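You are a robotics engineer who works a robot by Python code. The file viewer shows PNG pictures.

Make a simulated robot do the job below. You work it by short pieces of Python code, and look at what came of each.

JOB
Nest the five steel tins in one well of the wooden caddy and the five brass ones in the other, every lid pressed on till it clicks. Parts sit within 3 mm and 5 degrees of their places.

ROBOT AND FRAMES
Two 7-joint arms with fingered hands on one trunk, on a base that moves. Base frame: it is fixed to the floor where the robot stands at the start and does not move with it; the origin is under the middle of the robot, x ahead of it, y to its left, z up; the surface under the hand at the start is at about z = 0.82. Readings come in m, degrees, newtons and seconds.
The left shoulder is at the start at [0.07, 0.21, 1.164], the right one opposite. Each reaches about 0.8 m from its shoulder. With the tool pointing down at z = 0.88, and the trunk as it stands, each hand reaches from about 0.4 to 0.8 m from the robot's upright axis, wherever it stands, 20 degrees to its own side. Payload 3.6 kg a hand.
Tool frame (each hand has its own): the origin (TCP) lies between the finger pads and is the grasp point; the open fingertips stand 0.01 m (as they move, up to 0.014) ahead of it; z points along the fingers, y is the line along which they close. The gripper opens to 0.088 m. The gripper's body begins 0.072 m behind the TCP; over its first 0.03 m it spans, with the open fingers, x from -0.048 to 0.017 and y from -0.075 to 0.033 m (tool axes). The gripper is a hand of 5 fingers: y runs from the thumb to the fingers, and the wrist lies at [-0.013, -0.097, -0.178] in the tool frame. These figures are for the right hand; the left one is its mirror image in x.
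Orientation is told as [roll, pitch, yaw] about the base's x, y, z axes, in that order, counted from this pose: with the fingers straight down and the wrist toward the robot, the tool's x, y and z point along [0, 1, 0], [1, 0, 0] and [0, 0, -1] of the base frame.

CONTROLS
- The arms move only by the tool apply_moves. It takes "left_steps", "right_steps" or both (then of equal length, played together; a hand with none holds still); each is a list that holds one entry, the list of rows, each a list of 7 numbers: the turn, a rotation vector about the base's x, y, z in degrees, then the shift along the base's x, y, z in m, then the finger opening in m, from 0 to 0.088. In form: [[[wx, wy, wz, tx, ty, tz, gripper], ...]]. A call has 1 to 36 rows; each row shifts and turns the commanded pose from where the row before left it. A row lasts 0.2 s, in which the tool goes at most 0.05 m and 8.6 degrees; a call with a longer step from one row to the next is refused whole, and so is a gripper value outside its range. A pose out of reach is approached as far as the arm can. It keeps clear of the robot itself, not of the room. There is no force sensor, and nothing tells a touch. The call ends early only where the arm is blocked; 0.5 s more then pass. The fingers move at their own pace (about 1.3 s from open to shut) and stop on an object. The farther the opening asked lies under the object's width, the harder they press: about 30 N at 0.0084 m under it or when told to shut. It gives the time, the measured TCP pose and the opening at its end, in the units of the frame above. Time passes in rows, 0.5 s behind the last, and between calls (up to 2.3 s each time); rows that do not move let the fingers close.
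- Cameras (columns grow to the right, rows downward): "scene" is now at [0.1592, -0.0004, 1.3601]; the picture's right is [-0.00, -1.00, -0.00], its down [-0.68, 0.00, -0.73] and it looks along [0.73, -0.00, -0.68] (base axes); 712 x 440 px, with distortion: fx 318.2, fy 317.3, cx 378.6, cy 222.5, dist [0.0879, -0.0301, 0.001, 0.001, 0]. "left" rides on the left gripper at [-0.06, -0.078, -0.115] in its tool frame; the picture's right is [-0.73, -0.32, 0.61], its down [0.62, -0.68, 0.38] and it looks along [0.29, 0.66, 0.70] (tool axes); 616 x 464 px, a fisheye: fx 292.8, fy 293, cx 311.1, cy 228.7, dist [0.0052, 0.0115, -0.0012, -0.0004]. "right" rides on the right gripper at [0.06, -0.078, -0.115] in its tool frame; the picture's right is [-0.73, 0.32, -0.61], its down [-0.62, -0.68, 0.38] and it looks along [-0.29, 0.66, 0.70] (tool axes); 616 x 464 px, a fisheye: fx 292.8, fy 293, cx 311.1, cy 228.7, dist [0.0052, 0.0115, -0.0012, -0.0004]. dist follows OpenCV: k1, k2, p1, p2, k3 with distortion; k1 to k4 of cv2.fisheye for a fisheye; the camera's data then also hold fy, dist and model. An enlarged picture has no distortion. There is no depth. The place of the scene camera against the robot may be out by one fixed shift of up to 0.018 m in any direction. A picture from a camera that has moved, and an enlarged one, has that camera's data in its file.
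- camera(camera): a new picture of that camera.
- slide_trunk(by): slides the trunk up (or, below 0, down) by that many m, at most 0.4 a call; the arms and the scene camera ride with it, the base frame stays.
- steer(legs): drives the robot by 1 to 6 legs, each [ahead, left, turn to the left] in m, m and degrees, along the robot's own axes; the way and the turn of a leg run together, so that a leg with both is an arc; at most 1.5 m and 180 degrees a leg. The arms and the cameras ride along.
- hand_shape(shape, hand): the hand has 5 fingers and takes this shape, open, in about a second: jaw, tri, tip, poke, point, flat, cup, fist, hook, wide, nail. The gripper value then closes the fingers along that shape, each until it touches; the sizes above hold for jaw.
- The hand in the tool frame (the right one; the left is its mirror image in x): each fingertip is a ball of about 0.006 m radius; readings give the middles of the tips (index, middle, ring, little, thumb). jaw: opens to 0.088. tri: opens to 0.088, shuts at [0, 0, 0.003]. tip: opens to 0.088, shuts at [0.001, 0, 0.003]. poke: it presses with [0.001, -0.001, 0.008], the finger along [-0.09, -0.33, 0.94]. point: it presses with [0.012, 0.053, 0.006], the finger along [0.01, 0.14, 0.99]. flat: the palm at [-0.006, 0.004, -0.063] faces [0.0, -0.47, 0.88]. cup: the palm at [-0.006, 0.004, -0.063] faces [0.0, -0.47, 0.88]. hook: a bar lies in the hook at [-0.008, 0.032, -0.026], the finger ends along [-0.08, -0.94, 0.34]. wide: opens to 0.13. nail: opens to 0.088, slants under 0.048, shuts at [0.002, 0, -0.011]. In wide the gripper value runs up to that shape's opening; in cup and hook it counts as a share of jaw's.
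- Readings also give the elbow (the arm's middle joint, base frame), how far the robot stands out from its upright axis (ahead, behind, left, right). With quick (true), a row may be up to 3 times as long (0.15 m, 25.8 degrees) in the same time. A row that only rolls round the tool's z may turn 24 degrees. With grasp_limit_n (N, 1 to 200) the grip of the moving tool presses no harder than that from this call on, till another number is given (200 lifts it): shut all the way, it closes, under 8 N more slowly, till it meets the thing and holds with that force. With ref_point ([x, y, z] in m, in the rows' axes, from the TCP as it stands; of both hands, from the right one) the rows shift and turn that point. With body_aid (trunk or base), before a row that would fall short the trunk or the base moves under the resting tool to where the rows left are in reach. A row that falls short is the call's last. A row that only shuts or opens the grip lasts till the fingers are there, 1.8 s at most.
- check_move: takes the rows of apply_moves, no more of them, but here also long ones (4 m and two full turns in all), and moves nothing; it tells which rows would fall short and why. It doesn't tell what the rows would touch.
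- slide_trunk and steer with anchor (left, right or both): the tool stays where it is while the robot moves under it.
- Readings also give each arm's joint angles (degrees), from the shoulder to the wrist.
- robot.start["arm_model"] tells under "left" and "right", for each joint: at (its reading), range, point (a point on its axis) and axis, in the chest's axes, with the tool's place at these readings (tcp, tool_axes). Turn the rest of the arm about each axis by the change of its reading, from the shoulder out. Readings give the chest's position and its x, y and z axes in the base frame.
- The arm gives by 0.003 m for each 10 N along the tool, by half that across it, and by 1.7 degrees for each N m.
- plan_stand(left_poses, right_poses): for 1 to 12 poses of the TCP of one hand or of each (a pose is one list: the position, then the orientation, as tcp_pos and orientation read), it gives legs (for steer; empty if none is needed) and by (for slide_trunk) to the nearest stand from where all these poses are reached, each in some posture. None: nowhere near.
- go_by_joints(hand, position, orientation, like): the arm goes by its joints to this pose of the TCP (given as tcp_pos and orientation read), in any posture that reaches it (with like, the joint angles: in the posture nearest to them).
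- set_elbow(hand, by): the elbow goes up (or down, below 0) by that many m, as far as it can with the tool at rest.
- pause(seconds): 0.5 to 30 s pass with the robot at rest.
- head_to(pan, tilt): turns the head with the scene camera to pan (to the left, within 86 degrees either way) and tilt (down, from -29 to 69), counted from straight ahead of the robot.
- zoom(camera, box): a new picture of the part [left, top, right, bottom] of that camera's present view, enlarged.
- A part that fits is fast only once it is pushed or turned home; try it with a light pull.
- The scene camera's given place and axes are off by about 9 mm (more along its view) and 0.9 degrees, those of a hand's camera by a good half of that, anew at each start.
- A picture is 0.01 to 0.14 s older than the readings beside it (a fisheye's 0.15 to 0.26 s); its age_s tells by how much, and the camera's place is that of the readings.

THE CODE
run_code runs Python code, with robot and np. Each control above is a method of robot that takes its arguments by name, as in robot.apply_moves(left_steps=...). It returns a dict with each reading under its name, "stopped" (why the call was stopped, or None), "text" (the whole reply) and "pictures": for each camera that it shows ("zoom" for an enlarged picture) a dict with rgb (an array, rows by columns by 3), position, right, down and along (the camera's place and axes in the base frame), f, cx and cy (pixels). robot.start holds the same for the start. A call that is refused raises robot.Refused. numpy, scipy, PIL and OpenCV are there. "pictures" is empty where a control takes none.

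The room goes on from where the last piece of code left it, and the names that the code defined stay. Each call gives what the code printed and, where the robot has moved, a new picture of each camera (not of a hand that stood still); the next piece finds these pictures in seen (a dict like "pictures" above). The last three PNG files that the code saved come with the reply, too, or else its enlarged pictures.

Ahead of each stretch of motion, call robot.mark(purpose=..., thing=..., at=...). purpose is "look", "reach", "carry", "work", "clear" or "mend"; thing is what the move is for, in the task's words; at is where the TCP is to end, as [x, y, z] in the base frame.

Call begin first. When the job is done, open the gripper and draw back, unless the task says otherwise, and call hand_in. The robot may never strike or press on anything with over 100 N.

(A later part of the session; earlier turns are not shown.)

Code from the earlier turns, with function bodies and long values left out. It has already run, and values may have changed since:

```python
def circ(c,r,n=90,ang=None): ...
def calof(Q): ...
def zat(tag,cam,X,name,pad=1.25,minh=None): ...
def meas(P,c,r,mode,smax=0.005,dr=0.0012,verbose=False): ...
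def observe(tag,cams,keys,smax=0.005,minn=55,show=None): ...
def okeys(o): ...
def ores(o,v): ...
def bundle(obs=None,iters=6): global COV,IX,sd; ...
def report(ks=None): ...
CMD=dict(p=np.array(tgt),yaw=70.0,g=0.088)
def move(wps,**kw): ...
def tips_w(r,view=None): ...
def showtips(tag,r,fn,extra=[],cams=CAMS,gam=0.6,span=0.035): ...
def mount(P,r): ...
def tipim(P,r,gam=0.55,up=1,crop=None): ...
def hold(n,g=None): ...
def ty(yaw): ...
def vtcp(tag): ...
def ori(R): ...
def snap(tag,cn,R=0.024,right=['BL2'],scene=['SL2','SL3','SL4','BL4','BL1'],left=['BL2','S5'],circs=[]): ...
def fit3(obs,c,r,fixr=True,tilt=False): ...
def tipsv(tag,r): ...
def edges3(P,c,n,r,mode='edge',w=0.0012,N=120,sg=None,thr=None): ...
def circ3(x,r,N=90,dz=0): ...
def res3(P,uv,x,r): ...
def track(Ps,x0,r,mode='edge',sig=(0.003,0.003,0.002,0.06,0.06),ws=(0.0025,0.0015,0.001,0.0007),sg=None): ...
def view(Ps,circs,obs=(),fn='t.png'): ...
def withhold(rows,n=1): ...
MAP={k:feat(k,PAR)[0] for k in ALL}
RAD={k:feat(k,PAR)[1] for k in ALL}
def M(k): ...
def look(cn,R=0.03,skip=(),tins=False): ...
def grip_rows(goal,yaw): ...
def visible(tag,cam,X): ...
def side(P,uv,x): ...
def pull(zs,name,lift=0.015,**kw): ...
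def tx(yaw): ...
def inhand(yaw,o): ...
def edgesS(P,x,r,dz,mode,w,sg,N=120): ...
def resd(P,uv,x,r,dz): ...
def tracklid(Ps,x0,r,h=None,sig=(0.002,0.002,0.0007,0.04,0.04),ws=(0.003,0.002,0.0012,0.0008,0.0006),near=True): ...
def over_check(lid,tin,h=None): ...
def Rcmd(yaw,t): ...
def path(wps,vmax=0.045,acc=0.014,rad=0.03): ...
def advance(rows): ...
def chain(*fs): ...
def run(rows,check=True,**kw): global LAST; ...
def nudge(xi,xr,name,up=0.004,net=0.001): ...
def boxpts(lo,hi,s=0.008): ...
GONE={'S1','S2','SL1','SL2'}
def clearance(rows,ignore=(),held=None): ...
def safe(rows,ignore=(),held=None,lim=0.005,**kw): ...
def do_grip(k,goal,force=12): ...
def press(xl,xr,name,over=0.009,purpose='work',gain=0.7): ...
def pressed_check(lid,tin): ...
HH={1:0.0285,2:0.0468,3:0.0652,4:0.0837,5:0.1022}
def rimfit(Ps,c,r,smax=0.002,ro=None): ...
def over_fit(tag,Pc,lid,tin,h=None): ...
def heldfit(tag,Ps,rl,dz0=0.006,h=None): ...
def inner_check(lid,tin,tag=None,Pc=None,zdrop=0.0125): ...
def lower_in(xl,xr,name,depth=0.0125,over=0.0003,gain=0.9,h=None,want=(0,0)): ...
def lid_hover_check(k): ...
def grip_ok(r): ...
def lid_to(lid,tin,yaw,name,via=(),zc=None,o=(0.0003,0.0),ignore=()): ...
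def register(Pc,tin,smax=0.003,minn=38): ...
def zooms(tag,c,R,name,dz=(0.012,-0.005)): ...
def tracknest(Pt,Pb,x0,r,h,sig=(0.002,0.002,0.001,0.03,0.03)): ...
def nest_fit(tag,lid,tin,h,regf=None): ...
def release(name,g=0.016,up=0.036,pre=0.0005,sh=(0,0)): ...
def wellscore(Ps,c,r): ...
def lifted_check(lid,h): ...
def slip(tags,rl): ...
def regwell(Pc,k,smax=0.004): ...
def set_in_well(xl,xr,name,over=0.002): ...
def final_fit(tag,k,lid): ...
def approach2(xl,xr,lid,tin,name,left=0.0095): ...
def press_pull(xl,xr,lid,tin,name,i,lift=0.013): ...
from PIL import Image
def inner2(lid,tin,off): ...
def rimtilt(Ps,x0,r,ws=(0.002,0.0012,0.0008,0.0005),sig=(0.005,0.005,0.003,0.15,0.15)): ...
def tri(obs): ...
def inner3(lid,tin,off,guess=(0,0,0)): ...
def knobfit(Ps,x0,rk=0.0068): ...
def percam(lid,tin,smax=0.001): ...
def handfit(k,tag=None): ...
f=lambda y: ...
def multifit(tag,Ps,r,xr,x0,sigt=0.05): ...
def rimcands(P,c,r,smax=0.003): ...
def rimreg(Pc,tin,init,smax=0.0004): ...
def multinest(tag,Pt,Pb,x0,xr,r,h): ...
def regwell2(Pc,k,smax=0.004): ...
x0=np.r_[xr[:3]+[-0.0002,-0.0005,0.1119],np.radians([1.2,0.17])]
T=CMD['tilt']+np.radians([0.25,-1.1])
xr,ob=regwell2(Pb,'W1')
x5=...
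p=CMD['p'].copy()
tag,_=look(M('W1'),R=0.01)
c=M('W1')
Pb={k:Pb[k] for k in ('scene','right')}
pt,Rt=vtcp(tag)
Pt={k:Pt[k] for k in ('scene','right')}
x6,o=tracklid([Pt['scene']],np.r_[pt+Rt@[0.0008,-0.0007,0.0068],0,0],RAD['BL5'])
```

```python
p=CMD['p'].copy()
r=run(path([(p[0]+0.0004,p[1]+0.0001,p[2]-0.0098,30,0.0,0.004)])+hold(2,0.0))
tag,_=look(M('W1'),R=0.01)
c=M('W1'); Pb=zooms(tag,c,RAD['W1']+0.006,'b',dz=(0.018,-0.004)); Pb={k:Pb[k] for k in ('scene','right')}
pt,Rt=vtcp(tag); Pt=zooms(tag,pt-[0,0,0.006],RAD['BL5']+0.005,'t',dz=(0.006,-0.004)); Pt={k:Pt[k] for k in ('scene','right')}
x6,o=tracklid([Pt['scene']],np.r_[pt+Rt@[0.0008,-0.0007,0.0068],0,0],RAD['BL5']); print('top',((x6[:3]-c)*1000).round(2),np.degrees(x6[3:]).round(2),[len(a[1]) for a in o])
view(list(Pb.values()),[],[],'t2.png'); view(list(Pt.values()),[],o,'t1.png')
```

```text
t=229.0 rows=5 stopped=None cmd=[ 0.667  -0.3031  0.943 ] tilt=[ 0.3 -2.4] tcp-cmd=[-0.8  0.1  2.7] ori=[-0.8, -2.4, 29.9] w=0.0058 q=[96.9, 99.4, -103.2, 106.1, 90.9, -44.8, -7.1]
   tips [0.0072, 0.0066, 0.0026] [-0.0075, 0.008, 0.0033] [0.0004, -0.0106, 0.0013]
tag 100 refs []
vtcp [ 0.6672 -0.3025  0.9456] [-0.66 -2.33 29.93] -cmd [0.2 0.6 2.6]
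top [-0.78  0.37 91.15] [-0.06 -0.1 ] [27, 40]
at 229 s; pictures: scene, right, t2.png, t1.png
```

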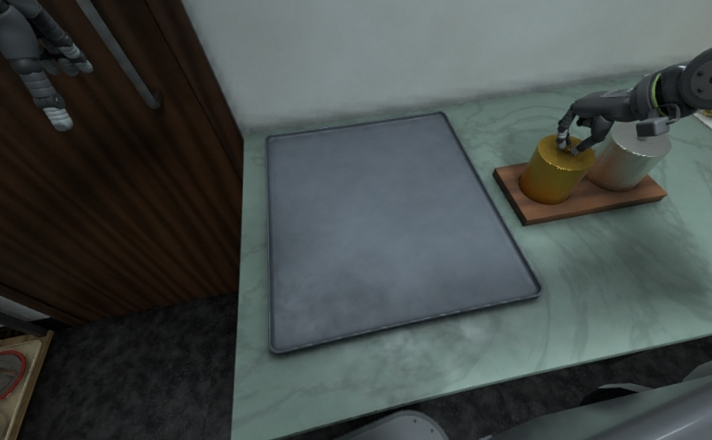

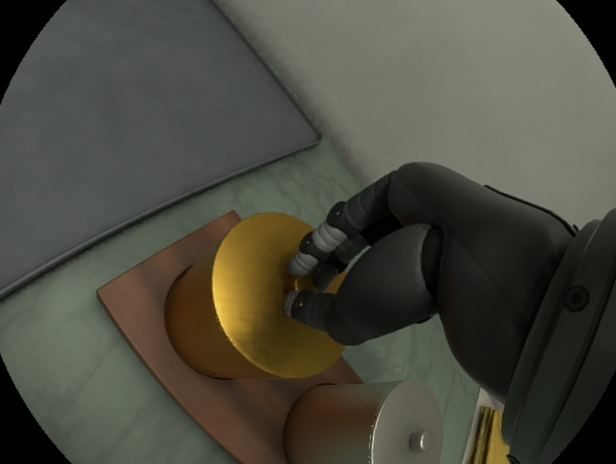

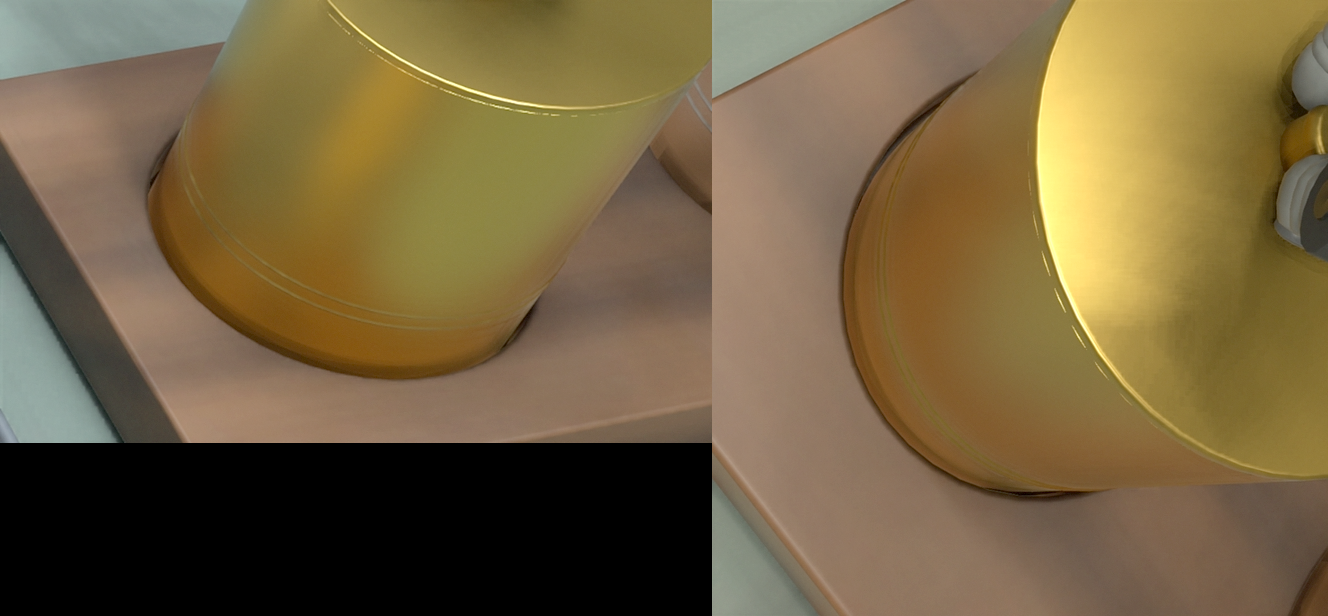

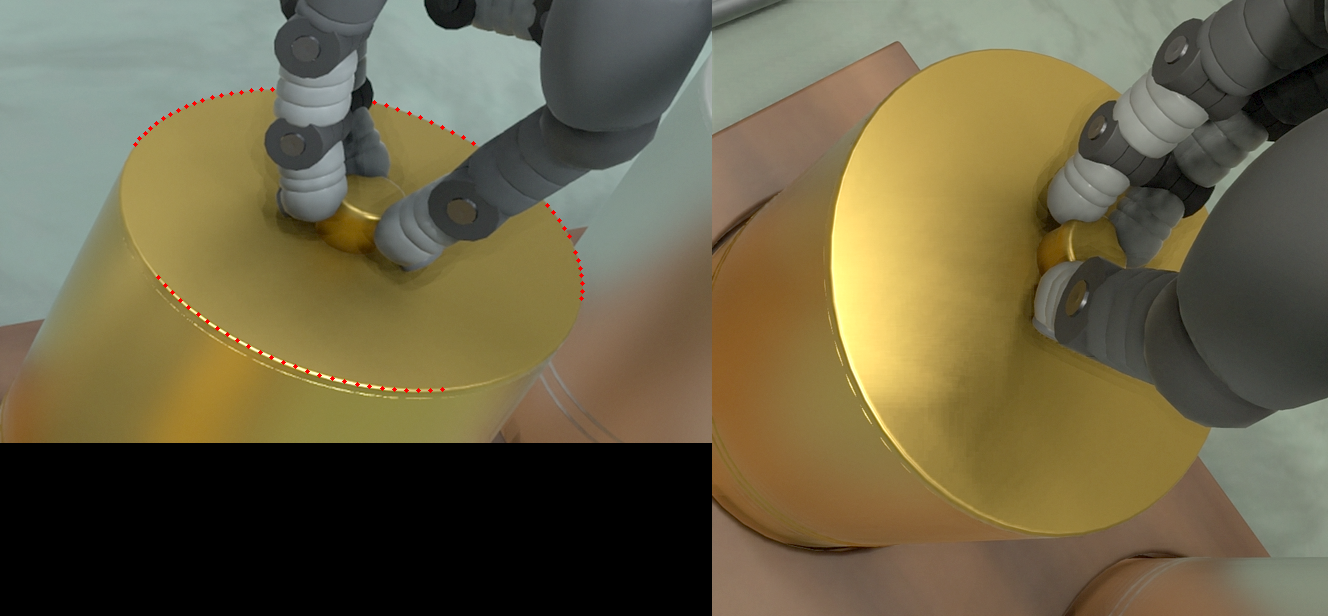

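```python
r=release('nest of five brass tins in the caddy',pre=0.001,up=0.035,g=0.024)
tag,_=look(M('W1'),R=0.01)
c=M('W1'); Pb=zooms(tag,c,RAD['W1']+0.006,'b',dz=(0.018,-0.004)); Pb={k:Pb[k] for k in ('scene','right')}
xr,ob=regwell2({'scene':Pb['scene']},'W1')
Pt=zooms(tag,c+[0,0,0.089],RAD['BL5']+0.005,'t',dz=(0.012,-0.004)); Pt={k:Pt[k] for k in ('scene','right')}
for k in Pt:
    x6,o=tracklid([Pt[k]],np.r_[c+[0,0,0.09],0,0],RAD['BL5'],sig=(0.003,0.003,0.001,0.03,0.03)); print(k,'top-well',((x6[:3]-c)*1000).round(2),np.degrees(x6[3:]).round(2),[len(a[1]) for a in o])
view(list(Pb.values()),[],[],'t2.png'); view(list(Pt.values()),[],[],'t1.png')
```

```text
t=231.8 rows=8 stopped=None cmd=[ 0.667  -0.3031  0.978 ] tilt=[ 0. -0.] tcp-cmd=[-1.1  1.7  1.8] ori=[-0.1, 0.3, 30.0] w=0.0236 q=[98.6, 98.1, -97.9, 104.9, 92.6, -54.3, -6.4]
   tips [0.0081, 0.0181, 0.0043] [-0.0065, 0.0185, 0.0036] [0.0001, -0.0187, 0.0014]
tag 101 refs []
vtcp [ 0.6667 -0.3028  0.9797] [-0.03  0.21 29.84] -cmd [-0.3  0.3  1.7]
   scene well vs map [-0.4  0.9  0. ] 23 [544.8254  -0.0008   0.0008]
scene top-well [-0.18 -0.77 90.92] [-0.02 -0.08] [27, 55]
right top-well [ 0.5  -1.22 91.03] [-0.39 -0.47] [46, 42]
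at 232 s; pictures: scene, right, t2.png, t1.png
```

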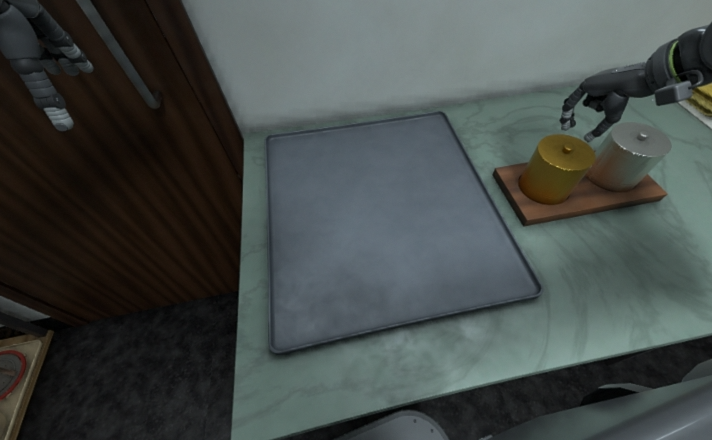

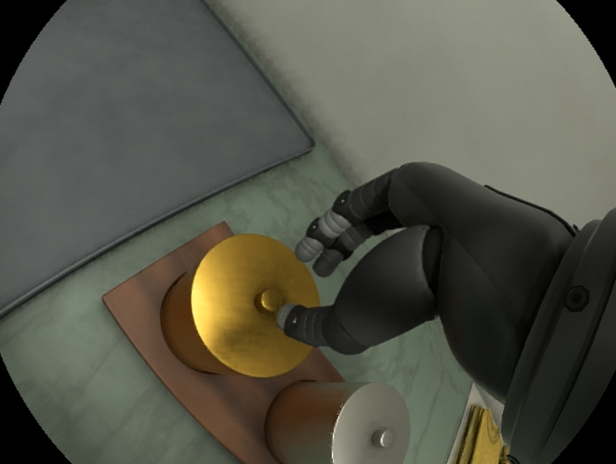

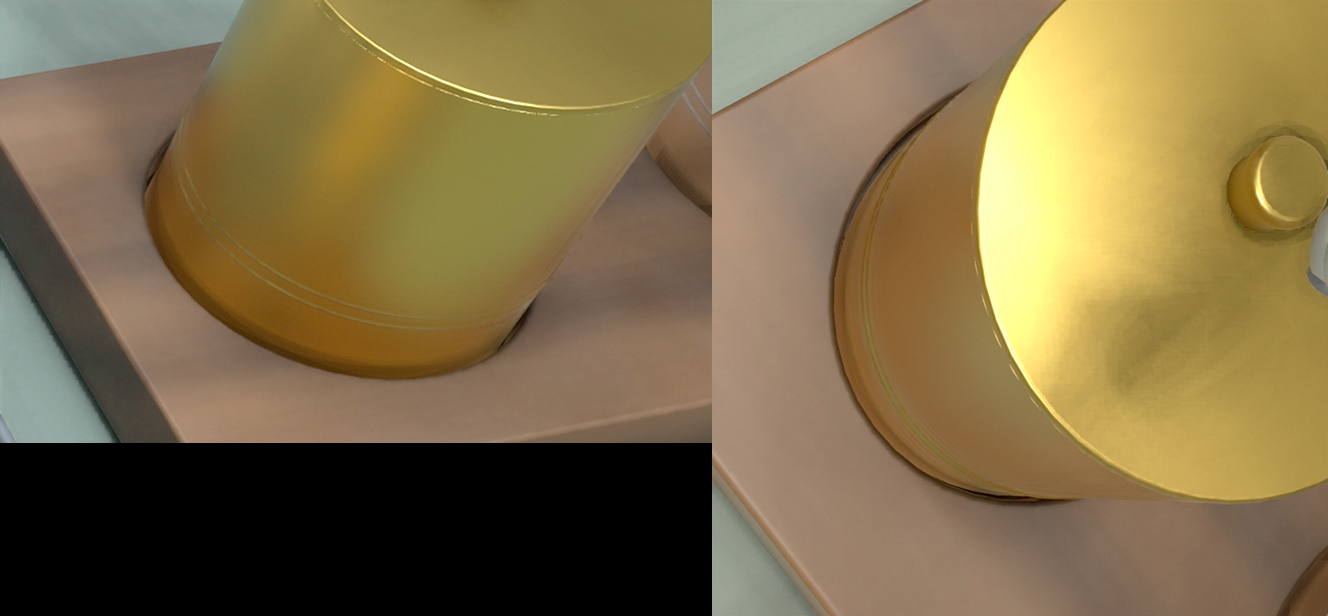

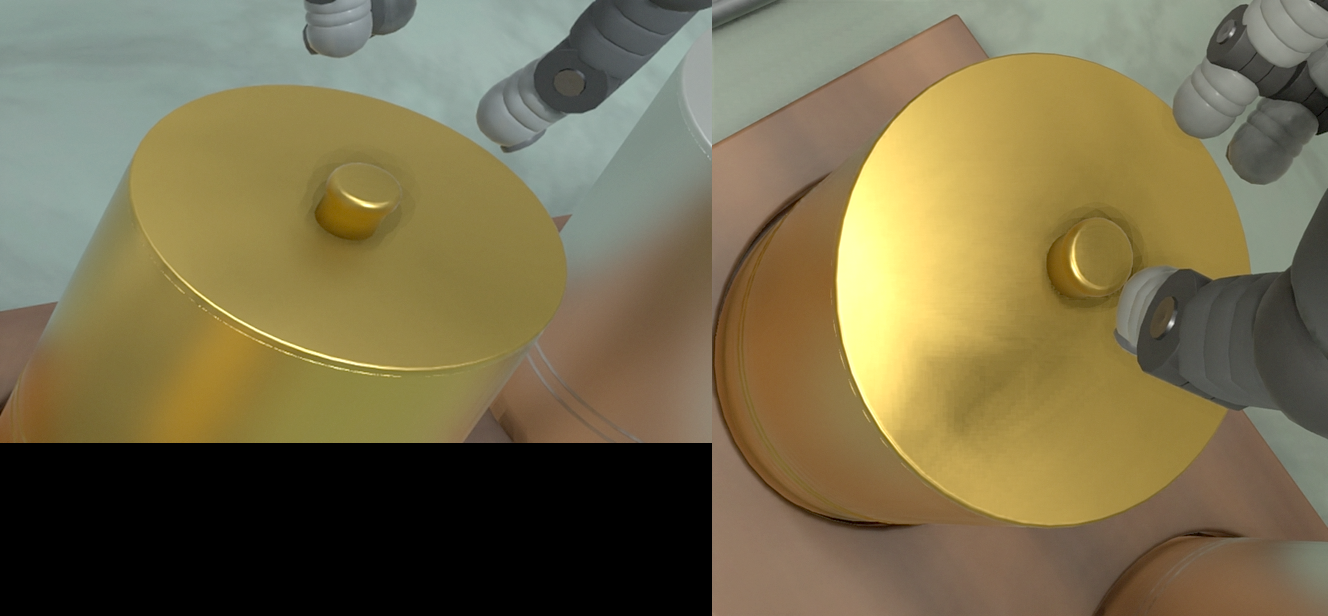

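```python
GONE.discard('B5'); MAP['B5']=np.r_[M('W1')[:2],0.95]
rows=withhold(path([(0.655,-0.303,1.02,30,0.088,0.03),(0.575,-0.31,1.085,32,0.088)],rad=0.03,vmax=0.035),1)
robot.mark(purpose='clear',thing='both nests of tins in the caddy',at=[0.575,-0.31,1.085])
r=safe(rows)
tag,_=look(M('W1'),R=0.01)
for k,lid in (('W1','BL5'),('W2','SL5')):
    c=M(k); Pt=zooms(tag,c+[0,0,0.089],RAD[lid]+0.005,'t',dz=(0.012,-0.004))
    for cam in Pt:
        if cam=='left': continue
        try:
            x6,o=tracklid([Pt[cam]],np.r_[c+[0,0,0.09],0,0],RAD[lid],sig=(0.003,0.003,0.001,0.03,0.03)); print(k,cam,'top-well',((x6[:3]-c)*1000).round(2),np.degrees(x6[3:]).round(2),[len(a[1]) for a in o])
        except ValueError: print(k,cam,'no fit')
X=np.vstack([circ(M(k)+[0,0,z],0.06,12) for k in ('W1','W2') for z in (-0.02,0.105)])
for cam in ('scene','right'):
    view([zat(tag,cam,X,'fin'+cam,pad=1.0)],[],[],f'p_{cam}.png'); im=Image.open(f'p_{cam}.png'); im.resize((int(im.width*1.6),int(im.height*1.6)),Image.LANCZOS).save(f'p_{cam}.png')
```

```text
clear mm [('B5', 25), ('S5', 80), ('wall', 266)]
t=233.6 rows=8 stopped=None cmd=[ 0.575 -0.31   1.085] tilt=[ 0. -0.] tcp-cmd=[-0.4 -0.1  0.9] ori=[-0.2, 0.2, 31.8] w=0.0868 q=[101.9, 110.4, -78.1, 118.3, 100.4, -75.5, -4.9]
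   tips [0.0069, 0.0484, 0.0038] [-0.0068, 0.0501, 0.0033] [0.0003, -0.0499, 0.0008]
tag 102 refs []
vtcp [ 0.5739 -0.3107  1.0865] [-0.23  0.25 31.78] -cmd [-1.1 -0.7  1.5]
W1 scene top-well [-0.21  0.03 90.7 ] [ 0.   -0.05] [29, 58]
W1 right top-well [-1.24 -1.26 91.48] [-0.3  -0.01] [49, 52]
W2 scene top-well [-0.49  0.5  90.67] [-0.03 -0.  ] [29, 32]
W2 right top-well [-0.52 -2.58 90.42] [-0.22  0.81] [20, 25]
at 234 s; pictures: scene, right, p_scene.png, p_right.png
```

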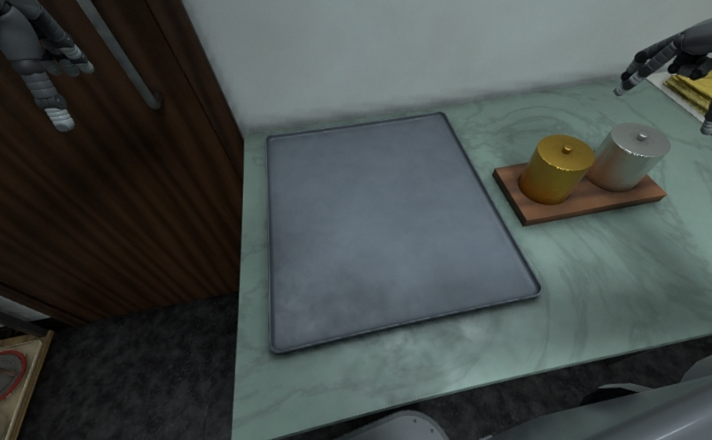

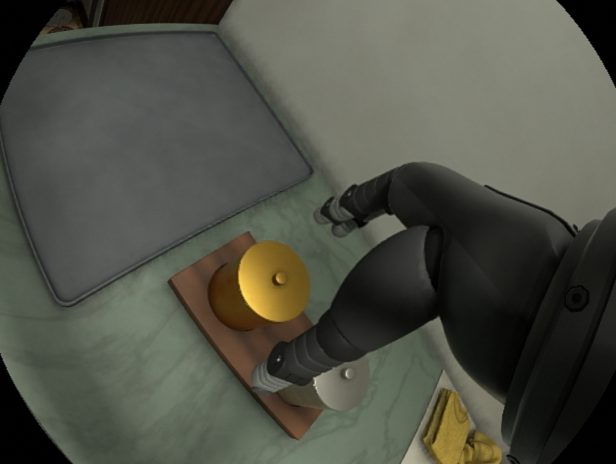

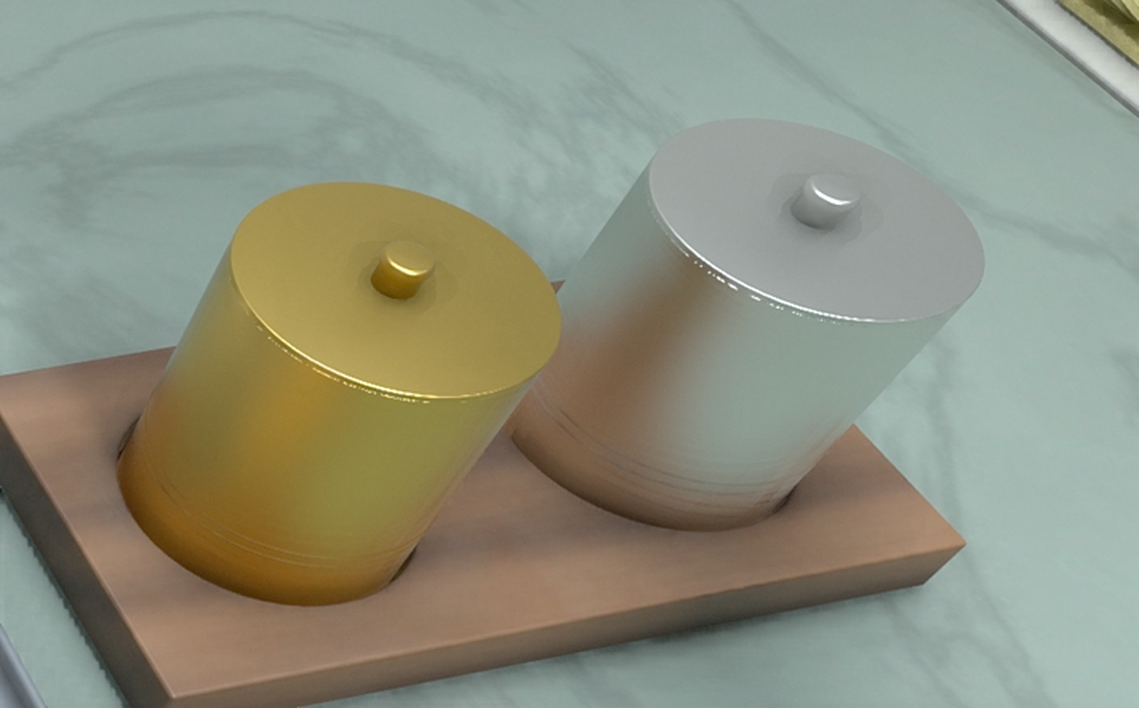

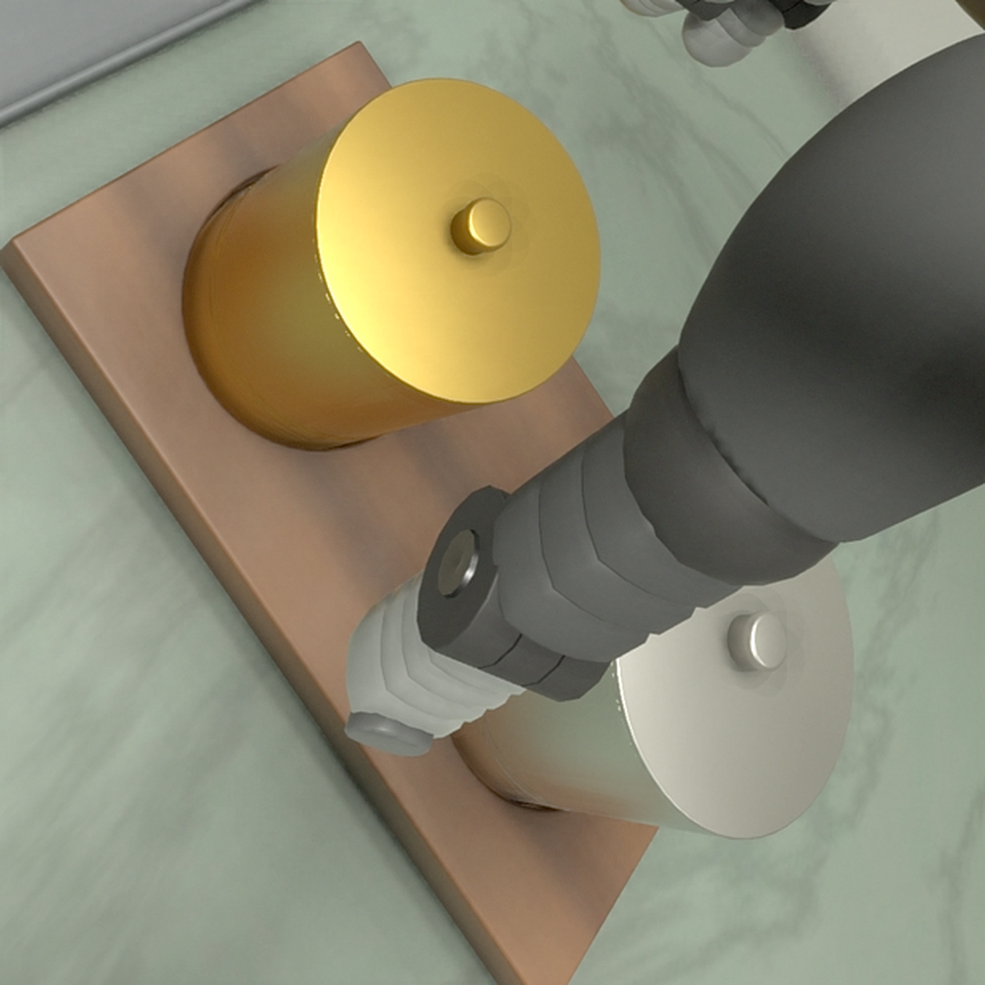

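Request:
hand_in()

```text
Handed in.
```

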